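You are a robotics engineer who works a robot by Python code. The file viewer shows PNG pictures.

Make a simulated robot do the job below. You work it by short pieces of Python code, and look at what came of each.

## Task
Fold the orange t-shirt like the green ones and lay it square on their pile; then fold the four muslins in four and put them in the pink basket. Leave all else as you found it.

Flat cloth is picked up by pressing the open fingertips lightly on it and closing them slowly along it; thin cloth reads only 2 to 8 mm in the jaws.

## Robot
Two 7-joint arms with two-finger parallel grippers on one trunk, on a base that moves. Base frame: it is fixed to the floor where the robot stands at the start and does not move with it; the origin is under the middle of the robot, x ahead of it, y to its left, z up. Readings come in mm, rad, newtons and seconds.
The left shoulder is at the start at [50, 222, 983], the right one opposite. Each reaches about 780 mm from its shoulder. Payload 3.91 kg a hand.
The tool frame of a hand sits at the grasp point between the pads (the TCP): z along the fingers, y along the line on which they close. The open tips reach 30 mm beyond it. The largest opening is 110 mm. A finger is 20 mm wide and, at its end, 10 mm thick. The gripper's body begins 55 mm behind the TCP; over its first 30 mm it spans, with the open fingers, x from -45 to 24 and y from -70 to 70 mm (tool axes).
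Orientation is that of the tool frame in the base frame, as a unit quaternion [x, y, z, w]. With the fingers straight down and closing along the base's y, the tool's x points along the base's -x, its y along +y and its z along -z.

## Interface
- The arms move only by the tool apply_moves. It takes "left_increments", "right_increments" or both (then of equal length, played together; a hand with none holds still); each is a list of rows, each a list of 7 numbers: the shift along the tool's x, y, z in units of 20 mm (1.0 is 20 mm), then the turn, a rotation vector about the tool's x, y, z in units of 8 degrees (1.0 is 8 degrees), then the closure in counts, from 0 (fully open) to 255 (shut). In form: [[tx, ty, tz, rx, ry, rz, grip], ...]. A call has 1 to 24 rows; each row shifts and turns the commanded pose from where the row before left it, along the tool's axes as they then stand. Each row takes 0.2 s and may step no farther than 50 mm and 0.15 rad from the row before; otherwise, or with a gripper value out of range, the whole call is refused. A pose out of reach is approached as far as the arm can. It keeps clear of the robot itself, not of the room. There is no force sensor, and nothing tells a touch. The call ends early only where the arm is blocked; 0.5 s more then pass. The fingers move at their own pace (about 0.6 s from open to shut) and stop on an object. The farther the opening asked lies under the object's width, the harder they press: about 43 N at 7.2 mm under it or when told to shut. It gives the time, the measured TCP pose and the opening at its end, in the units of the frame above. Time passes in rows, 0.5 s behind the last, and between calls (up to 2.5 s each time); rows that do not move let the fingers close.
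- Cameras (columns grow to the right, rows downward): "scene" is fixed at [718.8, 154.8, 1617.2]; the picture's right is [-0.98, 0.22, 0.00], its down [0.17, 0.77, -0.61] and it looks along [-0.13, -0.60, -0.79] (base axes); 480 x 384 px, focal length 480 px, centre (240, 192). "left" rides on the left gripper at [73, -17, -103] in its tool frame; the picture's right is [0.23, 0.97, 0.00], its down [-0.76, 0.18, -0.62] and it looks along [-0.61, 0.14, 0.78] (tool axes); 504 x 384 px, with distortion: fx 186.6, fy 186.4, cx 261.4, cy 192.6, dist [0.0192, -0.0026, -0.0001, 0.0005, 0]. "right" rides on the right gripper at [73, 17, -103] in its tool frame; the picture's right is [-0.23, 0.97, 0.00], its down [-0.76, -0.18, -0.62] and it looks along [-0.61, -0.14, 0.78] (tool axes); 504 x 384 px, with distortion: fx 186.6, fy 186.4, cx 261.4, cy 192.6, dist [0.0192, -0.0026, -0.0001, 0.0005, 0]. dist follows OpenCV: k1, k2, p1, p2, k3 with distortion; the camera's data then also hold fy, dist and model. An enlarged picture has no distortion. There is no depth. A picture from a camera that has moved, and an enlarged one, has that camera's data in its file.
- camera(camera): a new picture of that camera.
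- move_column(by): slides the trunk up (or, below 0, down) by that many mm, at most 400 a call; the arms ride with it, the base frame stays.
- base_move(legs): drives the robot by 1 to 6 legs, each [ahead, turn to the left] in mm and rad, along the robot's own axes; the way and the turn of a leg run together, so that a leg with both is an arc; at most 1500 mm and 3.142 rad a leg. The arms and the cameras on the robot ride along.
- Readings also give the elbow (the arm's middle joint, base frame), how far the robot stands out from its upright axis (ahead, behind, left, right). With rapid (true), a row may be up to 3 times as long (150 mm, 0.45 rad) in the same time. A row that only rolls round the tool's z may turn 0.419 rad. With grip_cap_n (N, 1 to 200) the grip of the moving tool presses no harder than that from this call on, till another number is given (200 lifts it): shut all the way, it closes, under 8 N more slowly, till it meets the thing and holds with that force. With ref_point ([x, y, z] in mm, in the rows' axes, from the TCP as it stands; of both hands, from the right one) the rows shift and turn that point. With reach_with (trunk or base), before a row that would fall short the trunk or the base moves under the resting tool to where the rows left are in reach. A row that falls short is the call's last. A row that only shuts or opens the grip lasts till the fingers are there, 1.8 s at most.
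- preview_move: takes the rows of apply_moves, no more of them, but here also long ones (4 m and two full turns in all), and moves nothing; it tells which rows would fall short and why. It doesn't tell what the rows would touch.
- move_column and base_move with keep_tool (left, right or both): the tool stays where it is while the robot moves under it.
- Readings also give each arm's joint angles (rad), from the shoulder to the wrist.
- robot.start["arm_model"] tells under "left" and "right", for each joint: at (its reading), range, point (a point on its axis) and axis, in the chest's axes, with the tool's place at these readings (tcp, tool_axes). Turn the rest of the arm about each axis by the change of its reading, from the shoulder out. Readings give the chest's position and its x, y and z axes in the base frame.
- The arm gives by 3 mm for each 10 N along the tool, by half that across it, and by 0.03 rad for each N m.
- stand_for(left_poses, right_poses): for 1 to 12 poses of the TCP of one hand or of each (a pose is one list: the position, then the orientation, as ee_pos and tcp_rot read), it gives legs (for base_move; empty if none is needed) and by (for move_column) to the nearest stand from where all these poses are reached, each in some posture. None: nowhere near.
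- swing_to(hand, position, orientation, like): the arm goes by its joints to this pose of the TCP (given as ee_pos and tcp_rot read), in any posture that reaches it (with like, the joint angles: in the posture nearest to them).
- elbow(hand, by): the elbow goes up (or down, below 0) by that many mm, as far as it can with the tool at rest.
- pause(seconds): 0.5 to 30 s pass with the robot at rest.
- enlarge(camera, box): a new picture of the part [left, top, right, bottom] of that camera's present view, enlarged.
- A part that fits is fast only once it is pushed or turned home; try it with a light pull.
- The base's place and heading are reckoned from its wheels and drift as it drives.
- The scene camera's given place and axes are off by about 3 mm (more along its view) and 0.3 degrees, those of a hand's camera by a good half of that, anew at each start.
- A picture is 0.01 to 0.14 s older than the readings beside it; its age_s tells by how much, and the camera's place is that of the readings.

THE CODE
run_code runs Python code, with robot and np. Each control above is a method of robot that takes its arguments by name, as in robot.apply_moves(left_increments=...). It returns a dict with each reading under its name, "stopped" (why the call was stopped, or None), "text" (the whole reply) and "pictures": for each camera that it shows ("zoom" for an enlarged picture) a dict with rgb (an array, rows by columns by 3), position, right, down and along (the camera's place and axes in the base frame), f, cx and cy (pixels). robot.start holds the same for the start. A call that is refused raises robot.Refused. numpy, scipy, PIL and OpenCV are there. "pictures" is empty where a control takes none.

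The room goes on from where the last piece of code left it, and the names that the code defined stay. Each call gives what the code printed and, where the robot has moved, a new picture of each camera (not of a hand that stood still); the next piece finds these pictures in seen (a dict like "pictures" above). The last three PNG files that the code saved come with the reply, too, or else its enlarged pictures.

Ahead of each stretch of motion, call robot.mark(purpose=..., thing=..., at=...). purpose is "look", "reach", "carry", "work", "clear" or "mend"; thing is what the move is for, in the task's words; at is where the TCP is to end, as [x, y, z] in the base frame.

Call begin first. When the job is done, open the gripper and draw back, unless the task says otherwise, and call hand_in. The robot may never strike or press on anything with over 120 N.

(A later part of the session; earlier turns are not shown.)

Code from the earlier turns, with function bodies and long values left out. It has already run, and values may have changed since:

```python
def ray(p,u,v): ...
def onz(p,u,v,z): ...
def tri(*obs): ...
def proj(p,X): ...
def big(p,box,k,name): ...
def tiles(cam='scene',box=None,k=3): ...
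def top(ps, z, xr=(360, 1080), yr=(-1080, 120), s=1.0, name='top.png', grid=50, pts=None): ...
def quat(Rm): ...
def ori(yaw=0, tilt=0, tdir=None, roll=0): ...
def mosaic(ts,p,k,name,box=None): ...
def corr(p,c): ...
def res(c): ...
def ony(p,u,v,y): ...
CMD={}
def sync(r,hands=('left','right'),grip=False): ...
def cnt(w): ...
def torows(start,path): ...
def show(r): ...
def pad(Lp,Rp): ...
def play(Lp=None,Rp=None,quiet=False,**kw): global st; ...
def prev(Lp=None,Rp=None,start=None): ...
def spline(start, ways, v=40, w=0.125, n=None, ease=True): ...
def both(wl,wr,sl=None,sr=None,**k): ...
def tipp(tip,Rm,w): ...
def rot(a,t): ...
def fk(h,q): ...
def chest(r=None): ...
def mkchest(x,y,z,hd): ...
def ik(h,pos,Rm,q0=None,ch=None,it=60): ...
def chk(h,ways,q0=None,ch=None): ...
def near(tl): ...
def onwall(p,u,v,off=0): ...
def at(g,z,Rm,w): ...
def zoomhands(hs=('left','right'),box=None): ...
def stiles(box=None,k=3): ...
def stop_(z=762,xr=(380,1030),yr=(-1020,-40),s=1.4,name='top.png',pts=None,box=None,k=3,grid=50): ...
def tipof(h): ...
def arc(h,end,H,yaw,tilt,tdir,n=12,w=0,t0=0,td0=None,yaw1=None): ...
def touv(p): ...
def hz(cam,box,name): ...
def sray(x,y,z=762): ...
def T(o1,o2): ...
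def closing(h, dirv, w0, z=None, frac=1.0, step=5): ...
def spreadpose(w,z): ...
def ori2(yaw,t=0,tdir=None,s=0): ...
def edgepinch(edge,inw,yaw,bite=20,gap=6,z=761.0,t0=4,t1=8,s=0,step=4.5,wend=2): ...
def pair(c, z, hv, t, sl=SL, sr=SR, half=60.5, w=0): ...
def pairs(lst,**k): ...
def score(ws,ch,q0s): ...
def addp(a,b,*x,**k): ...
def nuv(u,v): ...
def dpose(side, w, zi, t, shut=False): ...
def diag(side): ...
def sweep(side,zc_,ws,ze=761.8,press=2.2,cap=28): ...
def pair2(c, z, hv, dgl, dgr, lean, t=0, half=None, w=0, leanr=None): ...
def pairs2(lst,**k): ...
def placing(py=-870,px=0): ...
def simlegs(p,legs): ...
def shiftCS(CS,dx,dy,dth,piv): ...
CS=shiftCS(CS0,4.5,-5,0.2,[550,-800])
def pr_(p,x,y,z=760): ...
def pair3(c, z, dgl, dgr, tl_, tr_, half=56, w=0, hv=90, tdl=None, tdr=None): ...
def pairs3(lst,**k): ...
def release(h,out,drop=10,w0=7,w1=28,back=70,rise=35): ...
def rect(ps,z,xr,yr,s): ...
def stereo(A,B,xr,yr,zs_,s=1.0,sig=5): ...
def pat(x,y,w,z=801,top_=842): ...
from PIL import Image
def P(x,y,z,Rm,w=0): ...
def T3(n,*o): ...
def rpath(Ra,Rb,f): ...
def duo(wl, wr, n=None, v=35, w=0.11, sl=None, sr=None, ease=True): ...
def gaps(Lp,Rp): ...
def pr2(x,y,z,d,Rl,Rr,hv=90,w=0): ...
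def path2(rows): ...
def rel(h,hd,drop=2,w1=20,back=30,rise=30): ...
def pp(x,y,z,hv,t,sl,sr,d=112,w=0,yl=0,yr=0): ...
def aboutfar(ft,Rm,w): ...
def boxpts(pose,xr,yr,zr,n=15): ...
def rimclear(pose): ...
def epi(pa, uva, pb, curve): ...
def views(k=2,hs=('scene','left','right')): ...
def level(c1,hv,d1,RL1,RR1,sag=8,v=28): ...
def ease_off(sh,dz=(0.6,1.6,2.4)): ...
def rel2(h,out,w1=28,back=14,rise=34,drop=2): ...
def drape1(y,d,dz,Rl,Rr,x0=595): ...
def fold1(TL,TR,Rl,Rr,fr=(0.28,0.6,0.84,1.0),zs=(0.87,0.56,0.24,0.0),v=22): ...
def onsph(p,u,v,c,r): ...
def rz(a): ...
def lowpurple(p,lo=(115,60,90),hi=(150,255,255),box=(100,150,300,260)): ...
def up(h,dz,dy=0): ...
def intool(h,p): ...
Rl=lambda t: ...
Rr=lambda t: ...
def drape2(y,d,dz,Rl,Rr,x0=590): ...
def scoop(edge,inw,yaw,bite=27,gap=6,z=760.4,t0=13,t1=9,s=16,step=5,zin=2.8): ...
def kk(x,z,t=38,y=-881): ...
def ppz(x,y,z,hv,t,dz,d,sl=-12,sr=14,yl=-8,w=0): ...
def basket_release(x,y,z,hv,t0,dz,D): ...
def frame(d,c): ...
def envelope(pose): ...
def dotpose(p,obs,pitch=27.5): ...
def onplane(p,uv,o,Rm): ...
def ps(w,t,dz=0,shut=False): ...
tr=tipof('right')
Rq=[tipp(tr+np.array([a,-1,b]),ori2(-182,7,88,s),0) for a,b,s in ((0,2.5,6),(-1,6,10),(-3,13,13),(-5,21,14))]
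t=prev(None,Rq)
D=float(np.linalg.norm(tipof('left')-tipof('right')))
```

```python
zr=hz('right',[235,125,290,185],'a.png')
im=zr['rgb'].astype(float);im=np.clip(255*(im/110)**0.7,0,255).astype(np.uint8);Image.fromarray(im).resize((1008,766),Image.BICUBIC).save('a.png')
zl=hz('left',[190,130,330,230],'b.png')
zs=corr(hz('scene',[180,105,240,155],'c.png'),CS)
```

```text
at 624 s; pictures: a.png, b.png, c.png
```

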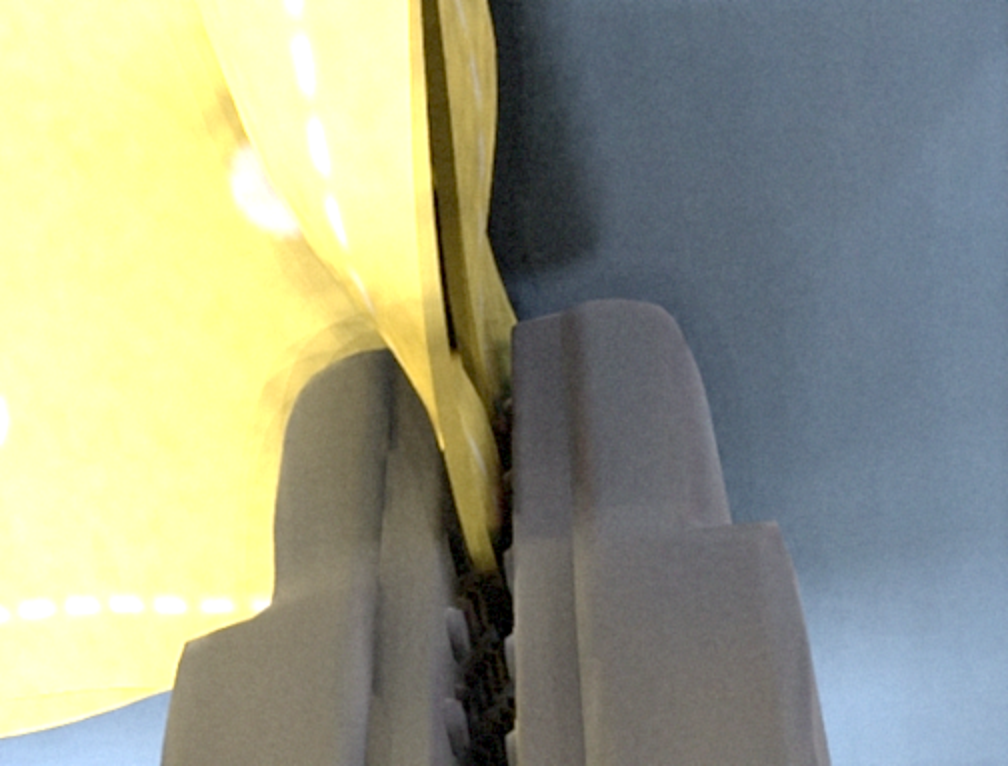

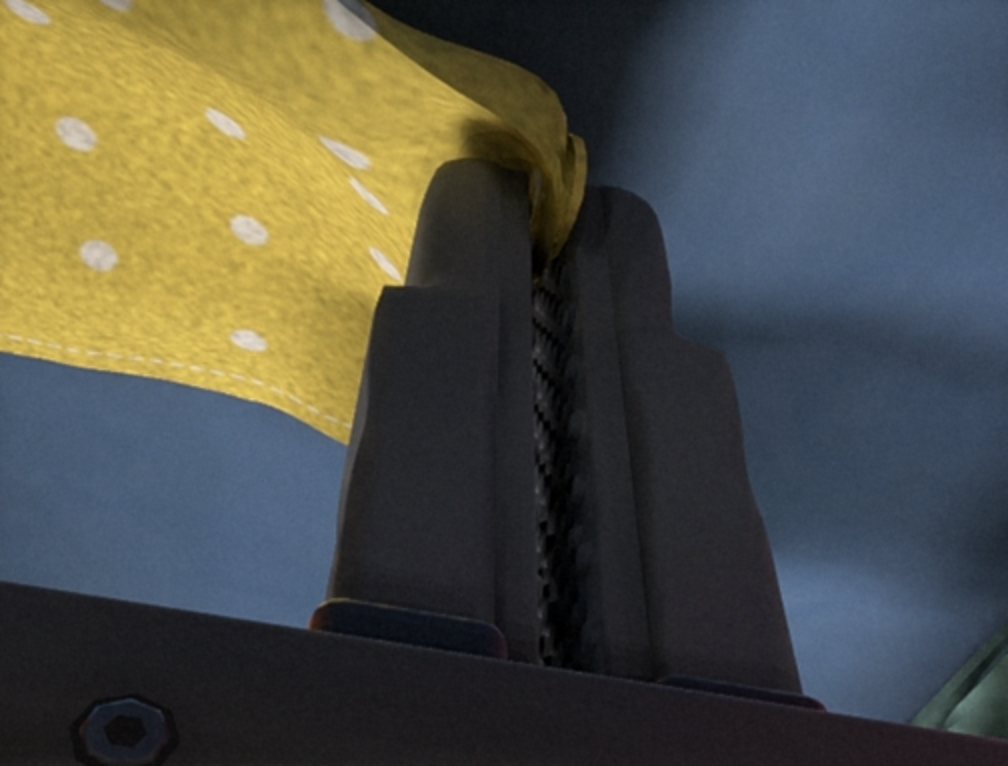

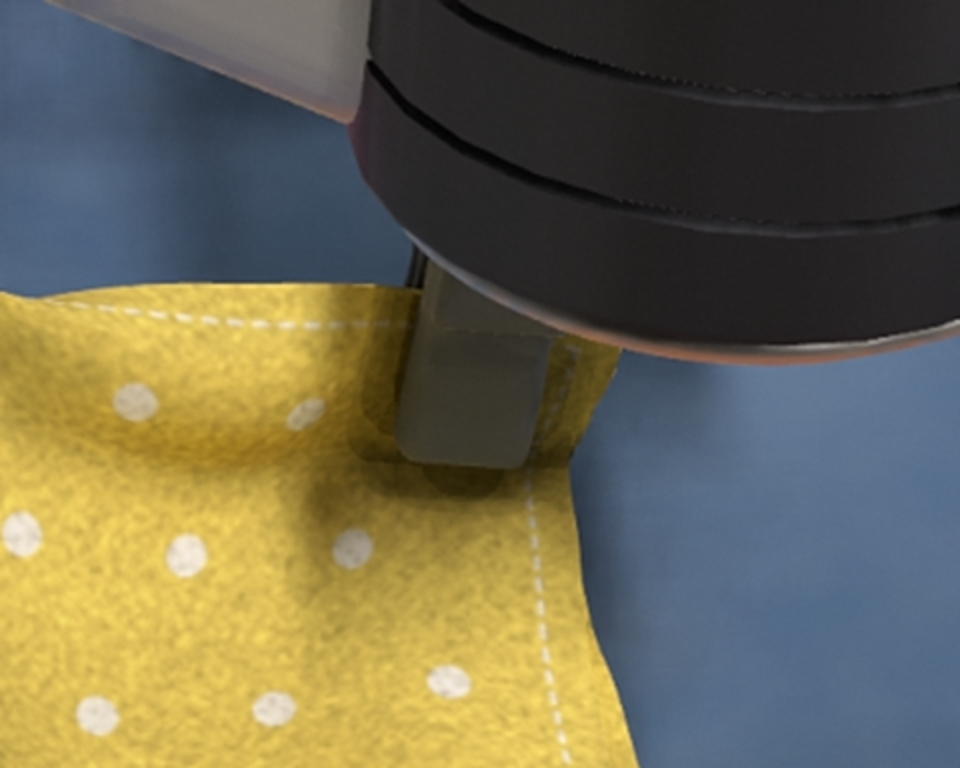

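```python
D=101
k=pp(668,-660,826,-2,5,-17,11,d=D)
Lp,Rp=duo([k[0]],[k[1]],v=14)
t=prev(Lp,Rp);print(t[:300],gaps(Lp,Rp))
if 'short' not in t:
    robot.mark(purpose='carry',thing='yellow muslin, lift its end',at=list(map(float,Rp[-1][0])))
    play(Lp,Rp)
    zr=hz('right',[190,70,330,200],'b.png')
    zs=corr(hz('scene',[140,90,250,180],'c.png'),CS)
    zr2=hz('right',[235,125,290,185],'a.png')
    im=zr2['rgb'].astype(float);im=np.clip(255*(im/170)**0.7,0,255).astype(np.uint8);Image.fromarray(im).resize((1008,766),Image.BICUBIC).save('a.png')
```

```text
every row is in reach [100, 99, 100, 100, 101]
left [ 724.1 -660.9  855.1] err [-3.2 -1.3  0.5] ang 0.7 w 3.1 q [1.78, 0.4, -1.78, 1.16, -1.04, 1.66, 0.9] elb [599.0, -423.0, 1040.0]
right [ 613.6 -654.8  854.7] err [ 1.7  0.7 -0.6] ang 0.3 w 2.5 q [1.85, -0.08, -1.66, 1.52, -1.49, 1.53, 1.4] elb [499.0, -913.0, 1063.0]
t 625.7 chest [210.9, -665.8, 984.3] stopped None
at 626 s; pictures: scene, right, left, b.png, c.png, a.png
```

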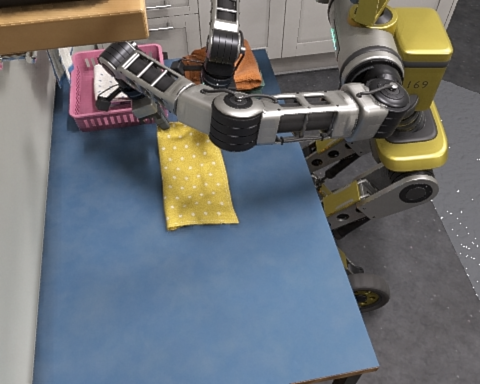

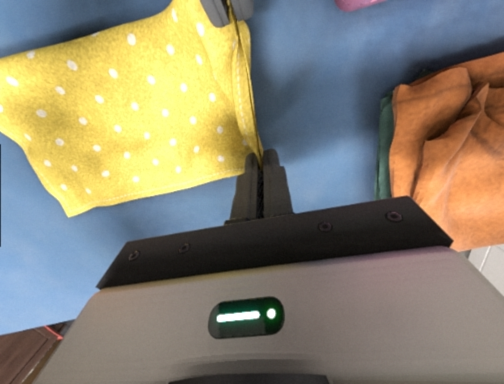

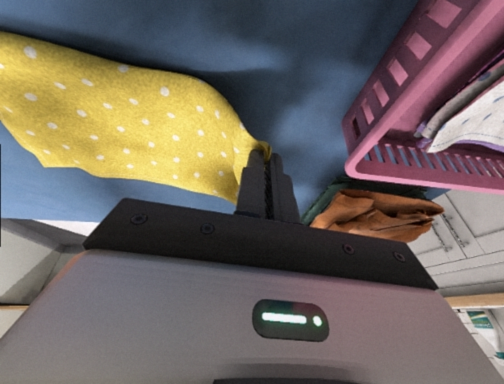

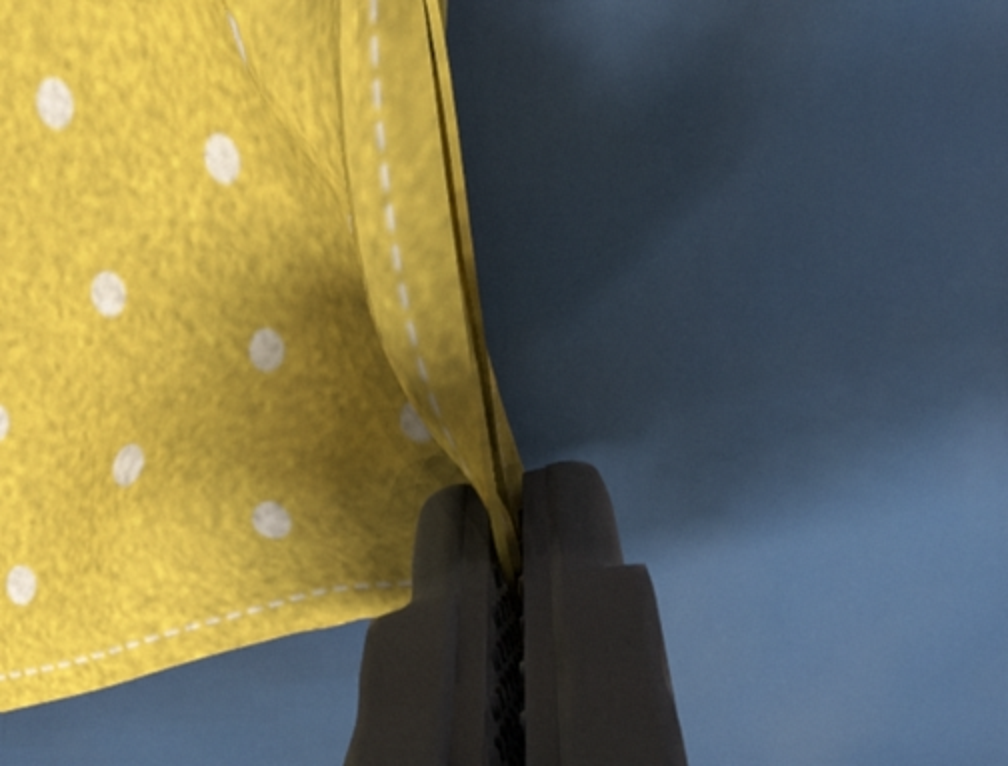

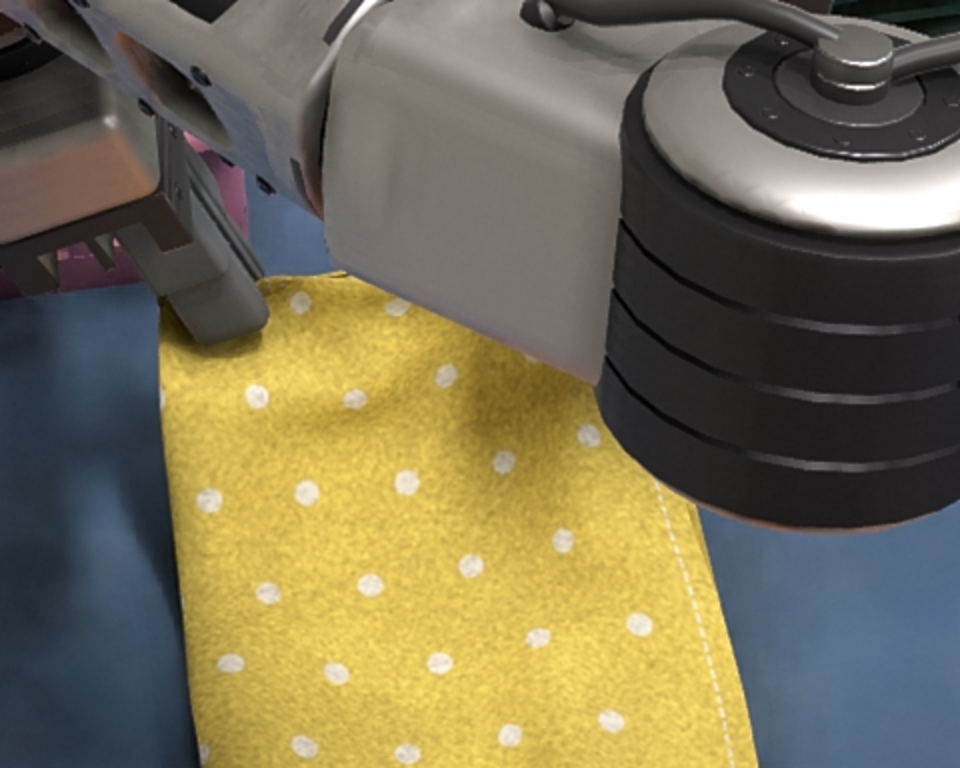

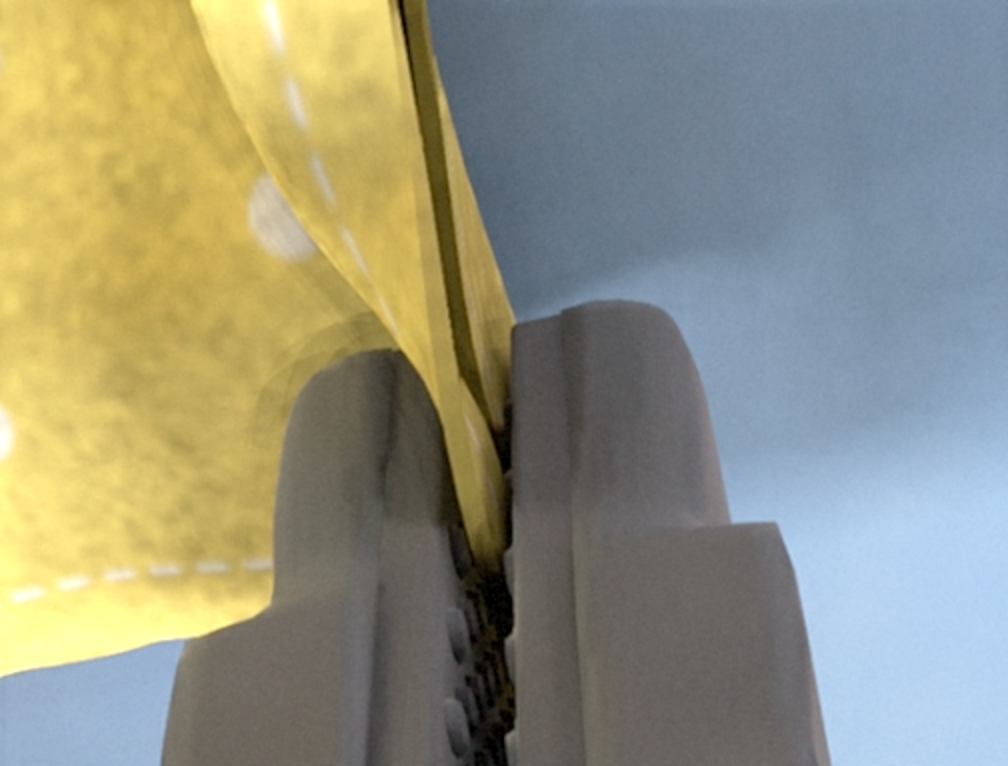

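```python
from scipy.spatial import cKDTree
def hgap(Lpose,Rpose):
    Lb=np.vstack([boxpts(Lpose,(-45,24),(-70,70),(-85,-55),n=12),boxpts(Lpose,(-45,40),(-45,45),(-150,-85),n=12),boxpts(Lpose,(-12,12),(-30,30),(-55,0),n=5)])
    Rb=np.vstack([boxpts(Rpose,(55,91),(-1,35),(-135,-95),n=8),boxpts(Rpose,(-45,24),(-70,70),(-85,-55),n=12)])
    return round(float(cKDTree(Lb).query(Rb)[0].min()),1)
Lc=tipp([711.1,-677.8,808.9],ori2(171,6,81,-20),0)
print('w40',hgap(Lc,ps(40,3.6)),'w20',hgap(Lc,ps(20,5.7)),'shut',hgap(Lc,ps(2,7)))
print('now',hgap(CMD['left'],CMD['right']))
for Dd_,sl,sr in ((110,-12,14),(96,-12,14),(96,-15,15),(96,-16,17)):
    a,b=pp(800,-881,1040,90,38,sl,sr,d=Dd_,yl=-8);a2,b2=ppz(753,-880,820,96,16,15,Dd_,sl=sl,sr=sr)
    print(Dd_,sl,sr,hgap(a,b),hgap(a2,b2),rimclear(a2),rimclear(b2))
zs=corr(hz('scene',[60,35,180,135],'c.png'),CS)
zl=hz('left',[380,40,504,190],'a.png')
```

```text
w40 0.4 w20 1.1 shut 0.7
now 31.1
110 -12 14 31.0 27.9 (np.float64(76.5), np.float64(90.9)) (np.float64(49.4), None)
96 -12 14 17.1 15.0 (np.float64(76.5), np.float64(92.5)) (np.float64(48.3), None)
96 -15 15 27.1 23.2 (np.float64(74.5), np.float64(93.4)) (np.float64(47.2), None)
96 -16 17 34.7 30.5 (np.float64(72.9), np.float64(93.7)) (np.float64(46.3), None)
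at 626 s; pictures: c.png, a.png
```

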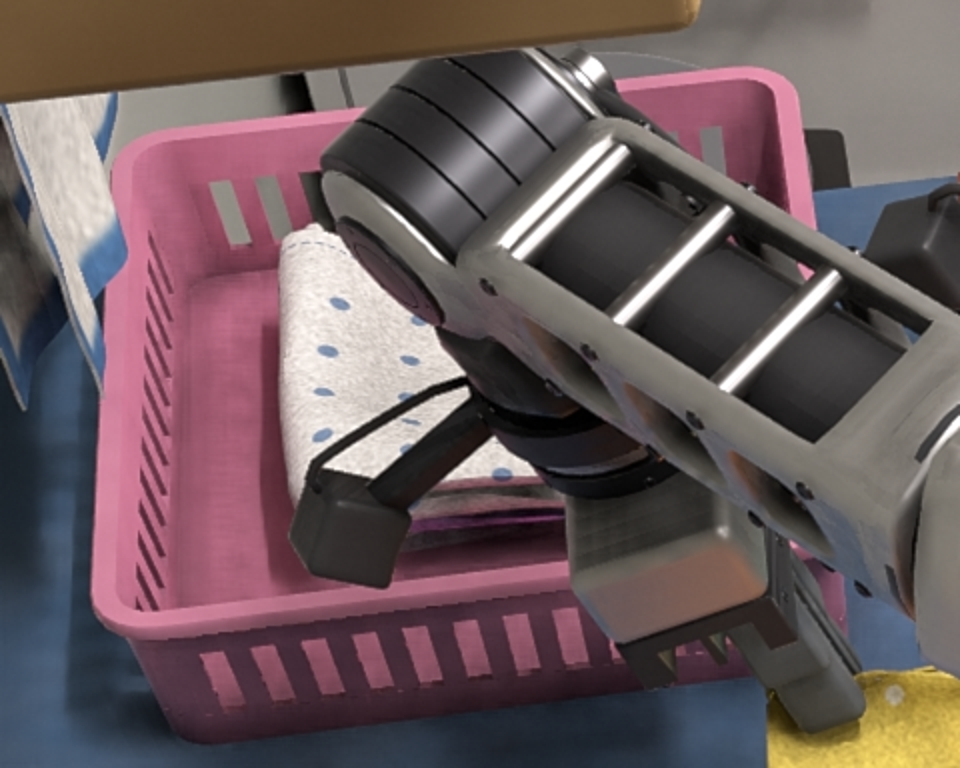

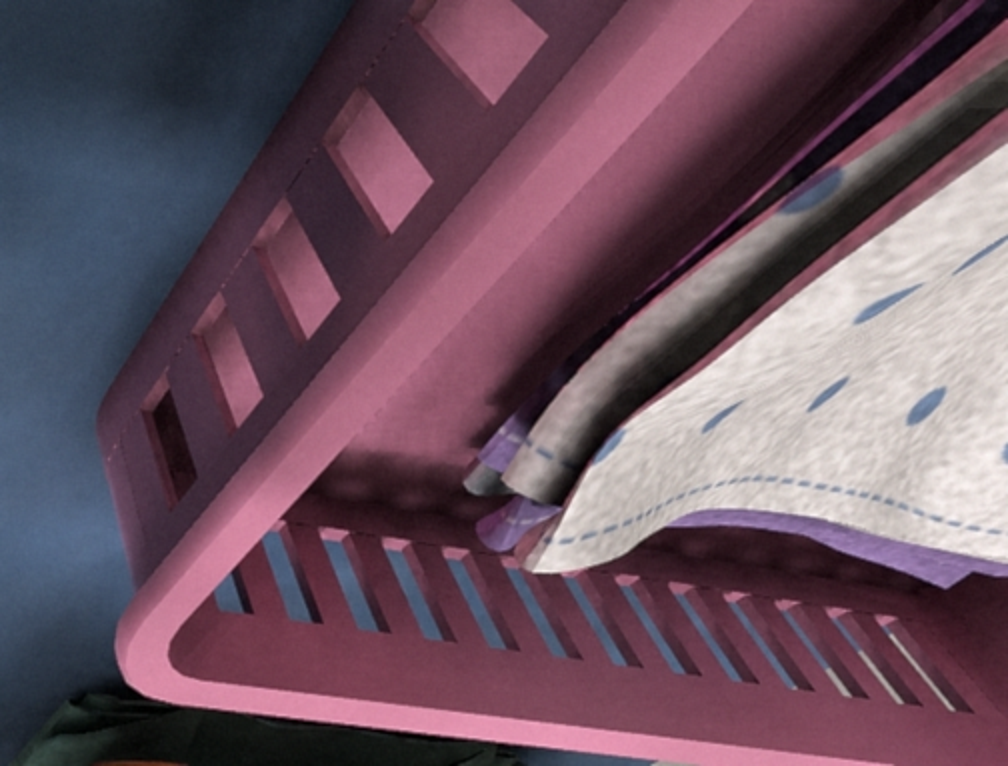

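```python
D=97
def kk(x,z,t=38,y=-888): return pp(x,y,z,90,t,-15,15,d=D,yl=-8)
def pz(x,y,z,hv,t,dz,w=0): return ppz(x,y,z,hv,t,dz,D,sl=-15,sr=15,w=w)
ks=[pp(674,-636,910,17,9,-15,14,d=D),pp(680,-630,995,36,18,-13,16,d=D),pp(690,-676,1088,58,28,-13,16,d=D),pp(700,-785,1134,80,36,-14,15,d=D,yl=-4),kk(690,1138)]
Lp,Rp=duo([k[0] for k in ks],[k[1] for k in ks],v=30)
t=prev(Lp,Rp);print(t[:400],gaps(Lp,Rp),[hgap(a,b) for a,b in zip(Lp[::2],Rp[::2])])
if 'short' not in t:
    robot.mark(purpose='carry',thing='yellow muslin to the pink basket',at=list(map(float,Rp[-1][0])))
    play(Lp,Rp)
    V=views()
```

```text
every row is in reach [100, 99, 98, 97, 97, 97, 97, 96, 95, 95, 96, 98, 97, 97, 96, 97, 98, 98, 97, 97] [31.1, 30.9, 30.6, 31.4, 29.2, 30.3, 30.0, 27.8, 29.2, 28.5]
left [ 670.8 -833.3 1162.1] err [-2.2 -1.5  0.6] ang 0.3 w 3.0 q [2.49, -0.02, -1.79, 1.04, -1.16, 1.41, 2.62] elb [482.0, -524.0, 1218.0]
right [ 674.2 -943.4 1160.6] err [ 2.   0.9 -0.2] ang 0.2 w 2.5 q [2.06, 0.66, -1.17, 1.33, -1.43, 1.62, -1.07] elb [385.0, -1104.0, 1106.0]
t 630.1 chest [210.9, -666.1, 984.3] stopped None
at 631 s; pictures: scene, right, left, scene.png, left.png, right.png
```

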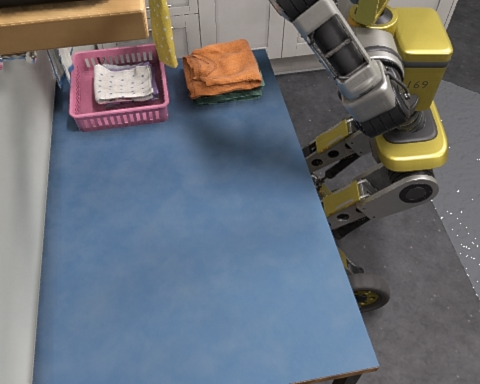

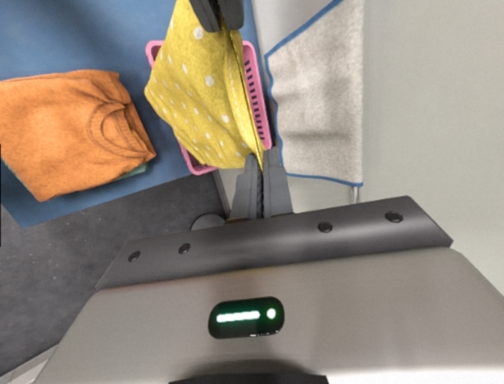

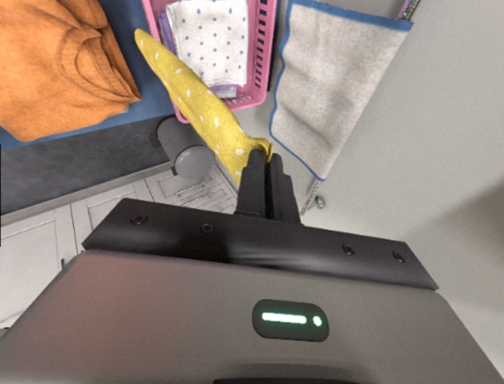

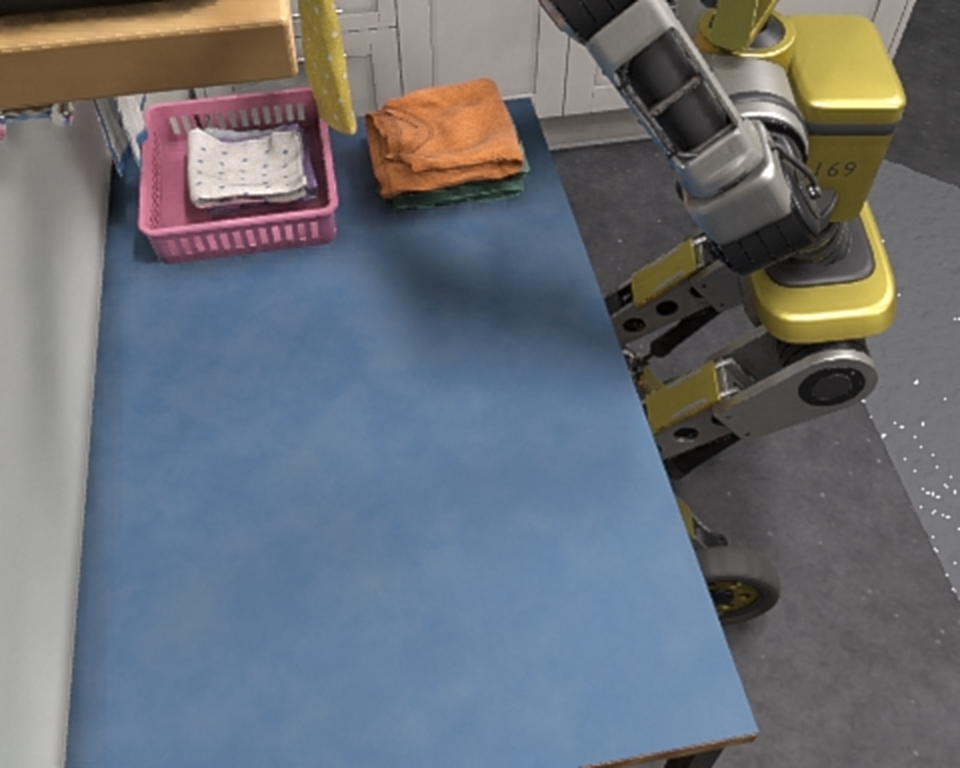

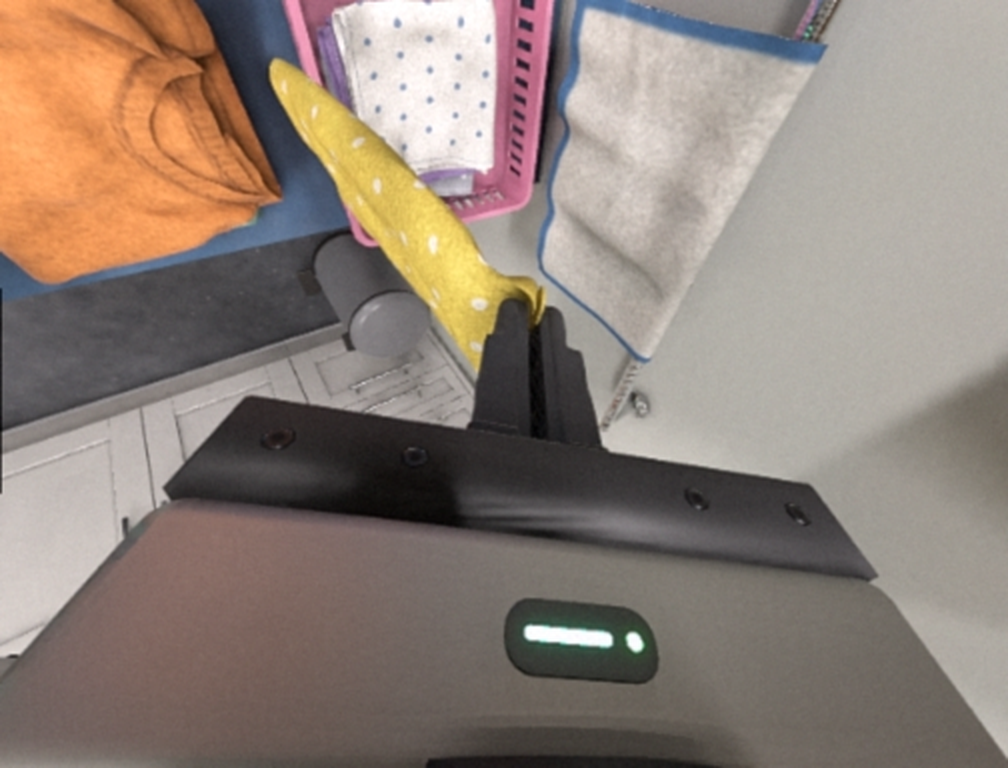

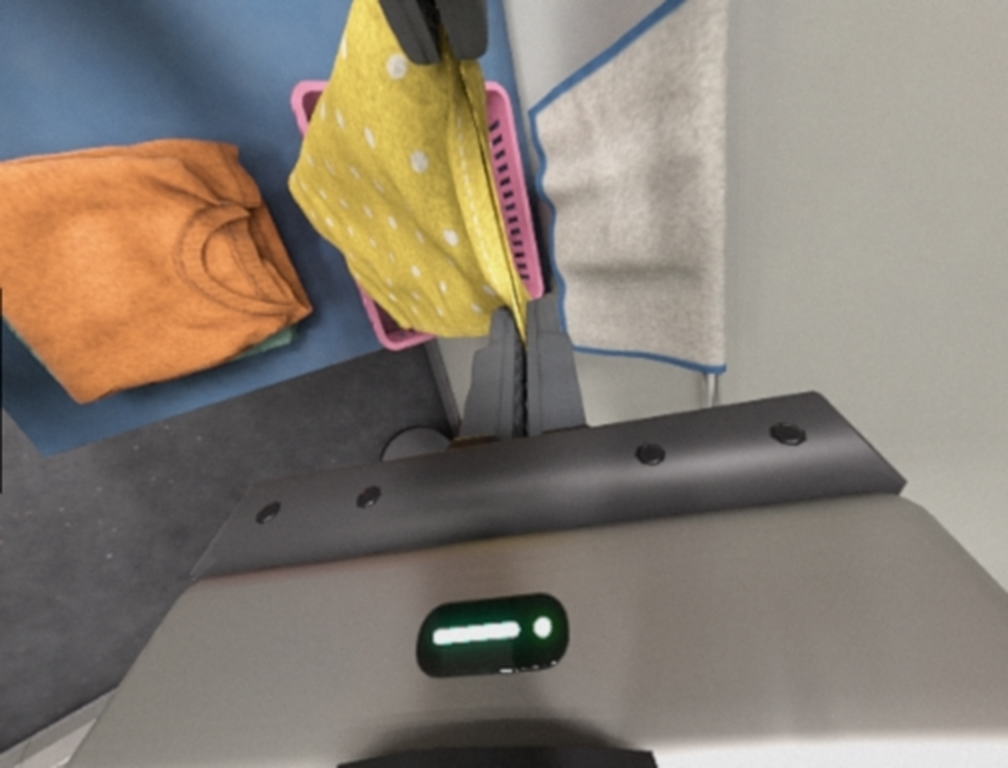

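```python
zs=corr(hz('scene',[80,20,200,120],'a.png'),CS)
zl=hz('left',[120,0,270,120],'b.png')
zr=hz('right',[130,50,290,190],'c.png')
```

```text
at 631 s; pictures: a.png, b.png, c.png
```

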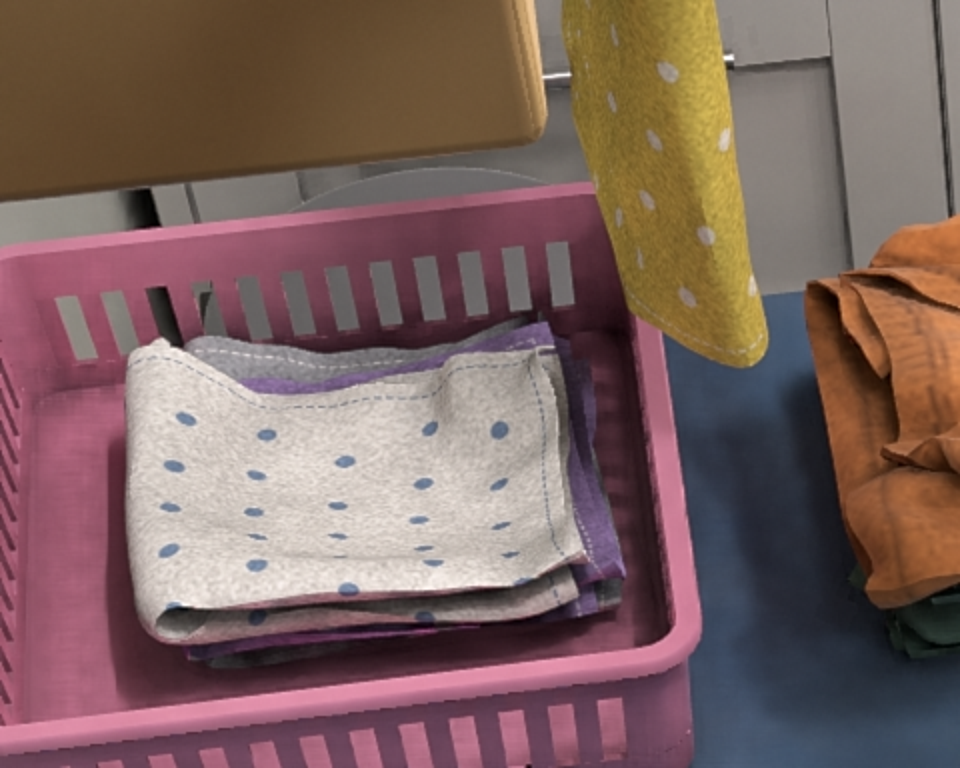

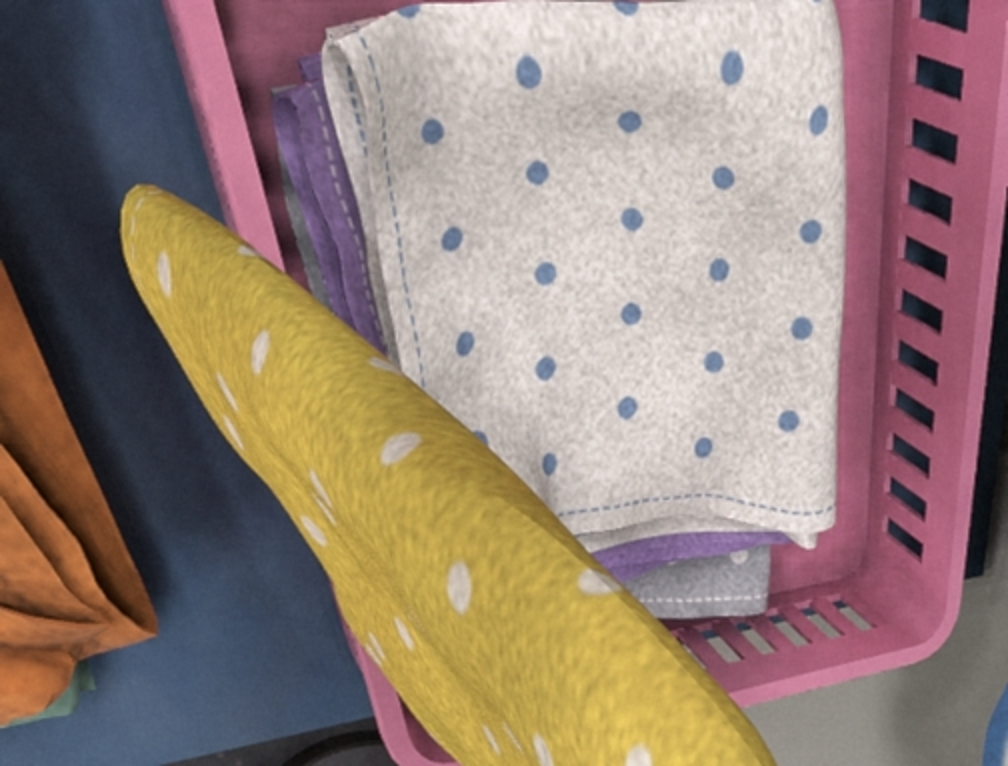

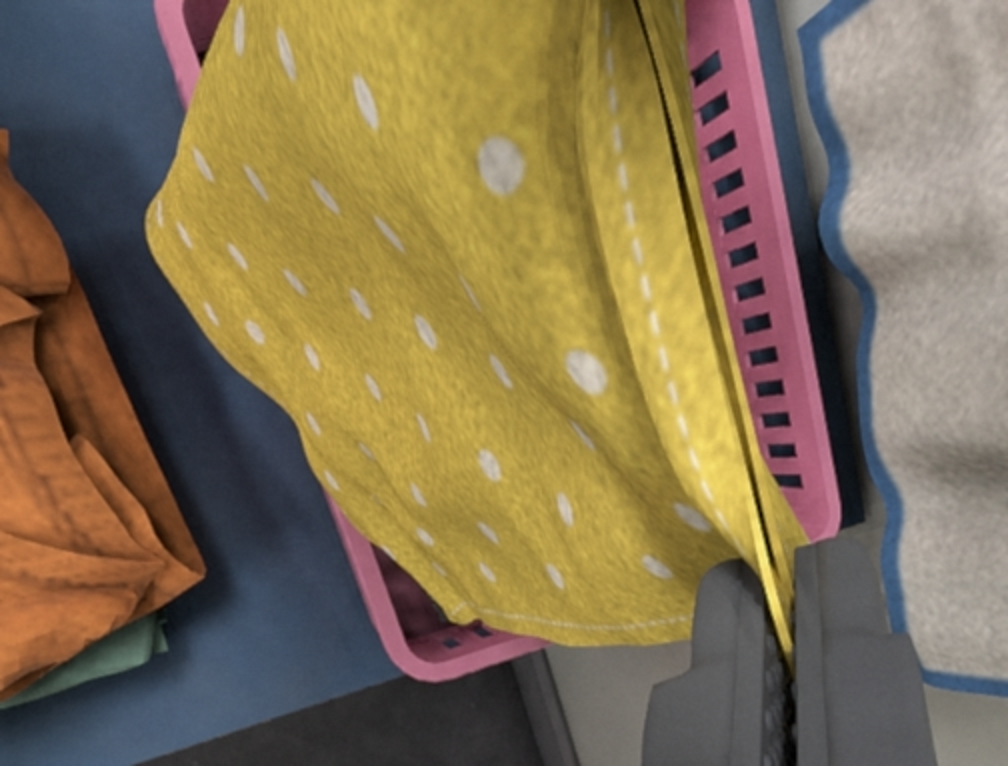

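```python
prs=[((257,565),(732,68)),((254,512),(719,269)),((267,434),(703,447)),((348,589),(626,8)),((337,536),(631,218)),((345,461),(627,407)),((433,562),(528,72)),((419,520),(545,273)),((430,428),(549,464)),((511,554),(432,131)),((501,526),(451,238)),((499,484),(465,343)),((169,551),(819,119)),((186,419),(789,420)),((583,553),(328,35))]
for a,b in prs: T3('w',(zs,a),(zl,b))
T3('yellow low left',(zs,(752,365)),(zl,(135,187)))
T3('yellow low left2',(zs,(765,345)),(zr,(147,225)))
T3('dot',(zs,(706,236)),(zl,(260,352)))
for z in (845,860): print(onz(zr,455/2,620/2,z),onz(zr,325/2,480/2,z),onz(zr,290/2,410/2,z),onz(zr,147/2,225/2,z))
```

```text
w [ 837.1 -816.8  817.1] [0.1, 0.1]
w [ 839.7 -867.3  798. ] [0.3, 0.3]
w [ 835.  -921.1  787.5] [0.6, 0.6]
w [ 809.6 -805.4  811.6] [0.0, 0.0]
w [ 813.3 -853.6  794.1] [0.1, 0.1]
w [ 809.9 -906.9  782.7] [0.5, 0.5]
w [ 781.9 -817.6  807.6] [0.0, 0.0]
w [ 786.8 -867.1  785.4] [0.3, 0.3]
w [ 779.9 -920.5  781.3] [0.5, 0.5]
w [ 757.2 -830.7  795.7] [0.1, 0.1]
w [ 759.6 -856.   787. ] [0.1, 0.1]
w [ 758.7 -882.7  783.4] [0.4, 0.4]
w [ 864.6 -828.4  818.1] [0.1, 0.1]
w [ 858.7 -909.   807.6] [0.6, 0.6]
w [ 732.7 -809.3  809.5] [0.6, 0.6]
yellow low left [ 670.1 -820.5  866.8] [0.1, 0.1]
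yellow low left2 [ 665.1 -826.2  869.5] [0.3, 0.3]
dot [ 678.  -839.4  903.4] [0.3, 0.3]
[ 719.2 -971.9  845. ] [ 691.7 -909.2  845. ] [ 689.2 -883.9  845. ] [ 668.5 -821.7  845. ]
[ 715.5 -969.3  860. ] [ 689.  -908.8  860. ] [ 686.5 -884.5  860. ] [ 666.6 -824.4  860. ]
at 631 s; pictures: none, as the robot has not moved
```

```python
def kh(x,z,hv,t=38,y=-885): return pp(x,y,z,hv,t,-15,15,d=D,yl=-8)
ks=[kh(676,1118,80),kh(674,1084,80),kh(686,1066,82),kh(735,1058,87),kh(800,1038,90),kh(850,1013,90),kh(874,997,90)]
Lp,Rp=duo([k[0] for k in ks],[k[1] for k in ks],v=20)
t=prev(Lp,Rp);print(t[:400],gaps(Lp,Rp),min(hgap(a,b) for a,b in zip(Lp[::2],Rp[::2])),envelope(Lp[-1]),envelope(Rp[-1]))
if 'short' not in t:
    robot.mark(purpose='carry',thing='yellow muslin into the pink basket',at=list(map(float,Rp[-1][0])))
    play(Lp,Rp)
    V=views(hs=('left','right'))
    zs=corr(hz('scene',[60,35,180,135],'c.png'),CS)
```

```text
every row is in reach [97, 97, 97, 97, 97, 97, 97, 97, 97, 97, 97, 97, 97, 97, 97, 97] 28.0 {'body_x': np.float64(886.9), 'body_z': np.float64(1018.0), 'fing_x': np.float64(884.5), 'fing_z': np.float64(989.7)} {'body_x': np.float64(885.8), 'body_z': np.float64(1009.4), 'fing_x': np.float64(883.5), 'fing_z': np.float64(988.8)}
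left [ 854.8 -830.5 1019.9] err [-2.2 -1.7 -0.6] ang 0.7 w 3.0 q [2.02, -0.14, -1.9, 0.53, -1.3, 1.16, 2.24] elb [554.0, -577.0, 1104.0]
right [ 857.5 -940.2 1019.1] err [ 1.3  1.1 -0.7] ang 0.2 w 2.5 q [1.81, 0.25, -1.28, 0.62, -1.55, 1.27, -1.5] elb [476.0, -1010.0, 1058.0]
t 634.1 chest [211.0, -666.0, 984.2] stopped None
at 635 s; pictures: scene, right, left, left.png, right.png, c.png
```

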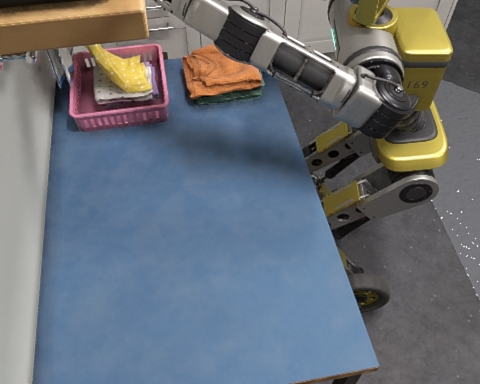

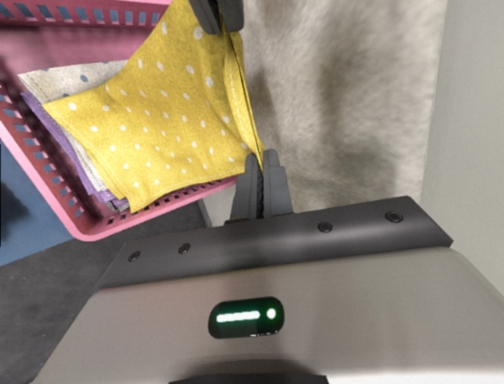

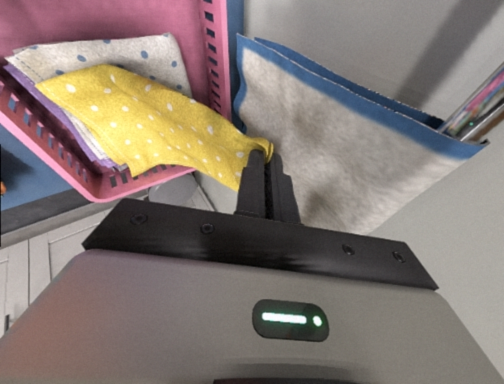

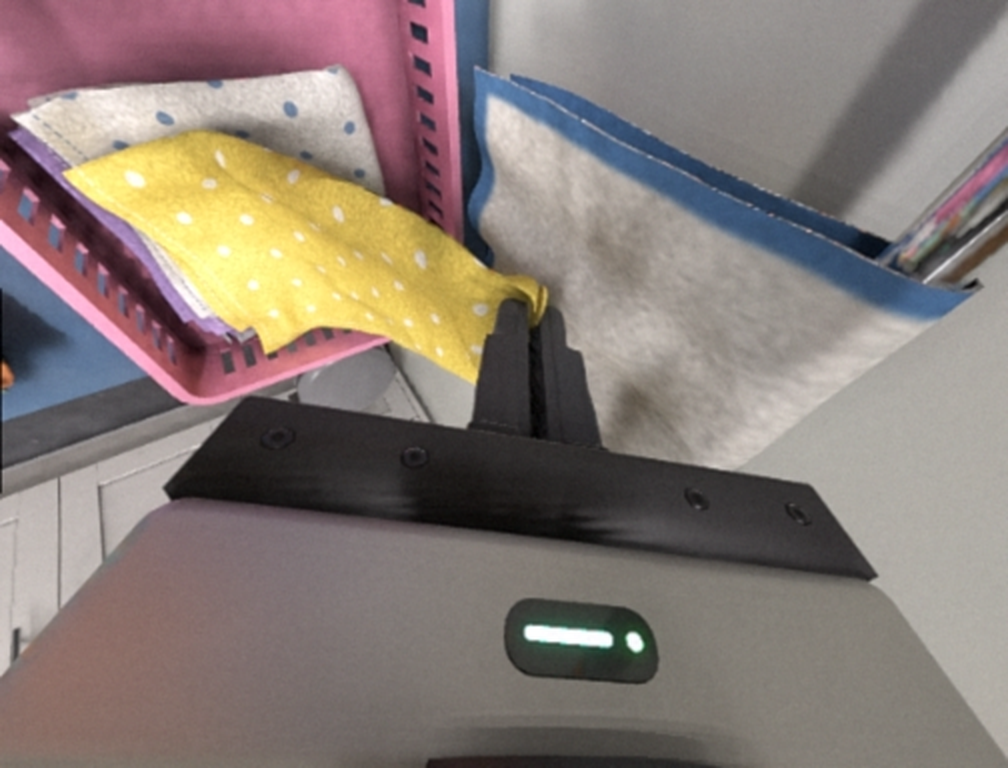

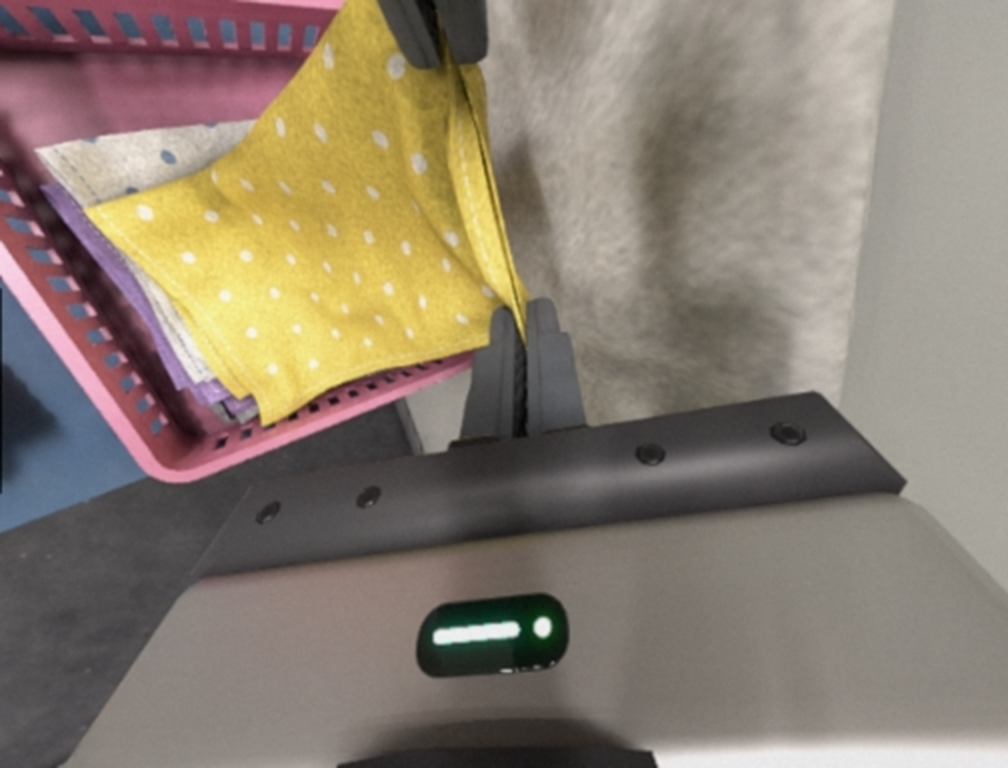

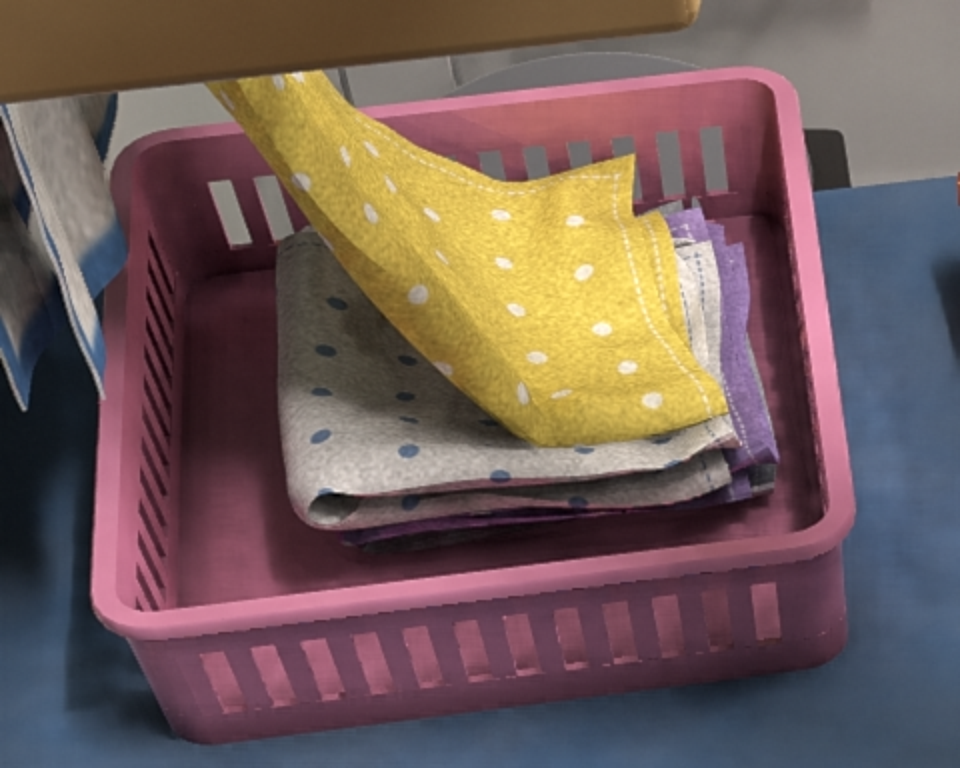

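```python
CL=T3('near left',(zs,(727,408)),(V['left'],(64,173)),(V['right'],(85,209)))
CR=T3('near right top',(zs,(635,154)),(V['left'],(265,354)),(V['right'],(263,427)))
CR2=T3('near right low',(zs,(662,211)),(V['right'],(238,399)))
T3('dot1',(zs,(652,400)),(V['left'],(134,179)),(V['right'],(144,212)))
T3('dot2',(zs,(627,367)),(V['left'],(183,219)),(V['right'],(187,258)))
T3('dot3',(zs,(601,329)),(V['left'],(222,263)),(V['right'],(224,296)))
T3('dot4',(zs,(583,272)),(V['left'],(251,286)),(V['right'],(251,332)))
T3('dot5',(zs,(575,220)),(V['left'],(271,315)),(V['right'],(272,369)))
T3('dot6',(zs,(522,393)),(V['left'],(221,159)),(V['right'],(215,176)))
print(tipof('left'),tipof('right'))
```

```text
near left [ 734.9 -837.4  800.1] [0.6, 2.3, 2.0]
near right top [ 754.9 -991.7  792.5] [1.4, 1.2, 1.2]
near right low [ 748.7 -966.9  784.1] [1.5, 1.5]
dot1 [ 758.5 -843.2  803.1] [0.9, 2.4, 1.7]
dot2 [ 765.5 -870.1  796.5] [1.1, 2.3, 1.3]
dot3 [ 771.8 -898.   795.4] [4.0, 6.6, 3.1]
dot4 [ 776.7 -923.2  797.2] [0.9, 2.2, 1.7]
dot5 [ 777.4 -951.8  797.7] [0.8, 1.9, 1.7]
dot6 [ 799.4 -833.2  821.1] [0.5, 1.9, 1.8]
[ 874.  -836.5  997. ] [ 874.  -933.5  997. ]
at 635 s; pictures: none, as the robot has not moved
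```

```python
ks=[kh(872,1000,90,y=-872),kh(871,998,89,y=-860),kh(876,984,90,y=-861)]
Lp,Rp=duo([k[0] for k in ks],[k[1] for k in ks],v=10)
t=prev(Lp,Rp);print(t[:400],len(Lp))
if 'short' not in t:
    robot.mark(purpose='work',thing='yellow muslin, centre it on the pile',at=list(map(float,Rp[-1][0])))
    play(Lp,Rp)
    V=views(hs=('left','right'))
    zs=corr(hz('scene',[60,35,180,135],'c.png'),CS)
```

```text
every row is in reach 6
left [ 856.2 -806.4 1006.8] err [-2.8 -1.6 -0.7] ang 0.6 w 3.0 q [2.04, -0.01, -1.93, 0.75, -1.33, 1.1, 2.33] elb [565.0, -538.0, 1112.0]
right [ 859.2 -916.4 1006.6] err [ 1.   0.9 -0.2] ang 0.1 w 2.5 q [1.78, 0.25, -1.3, 0.69, -1.57, 1.24, -1.43] elb [479.0, -1008.0, 1051.0]
t 636.2 chest [210.8, -665.9, 984.2] stopped None
at 636 s; pictures: scene, right, left, left.png, right.png, c.png
```

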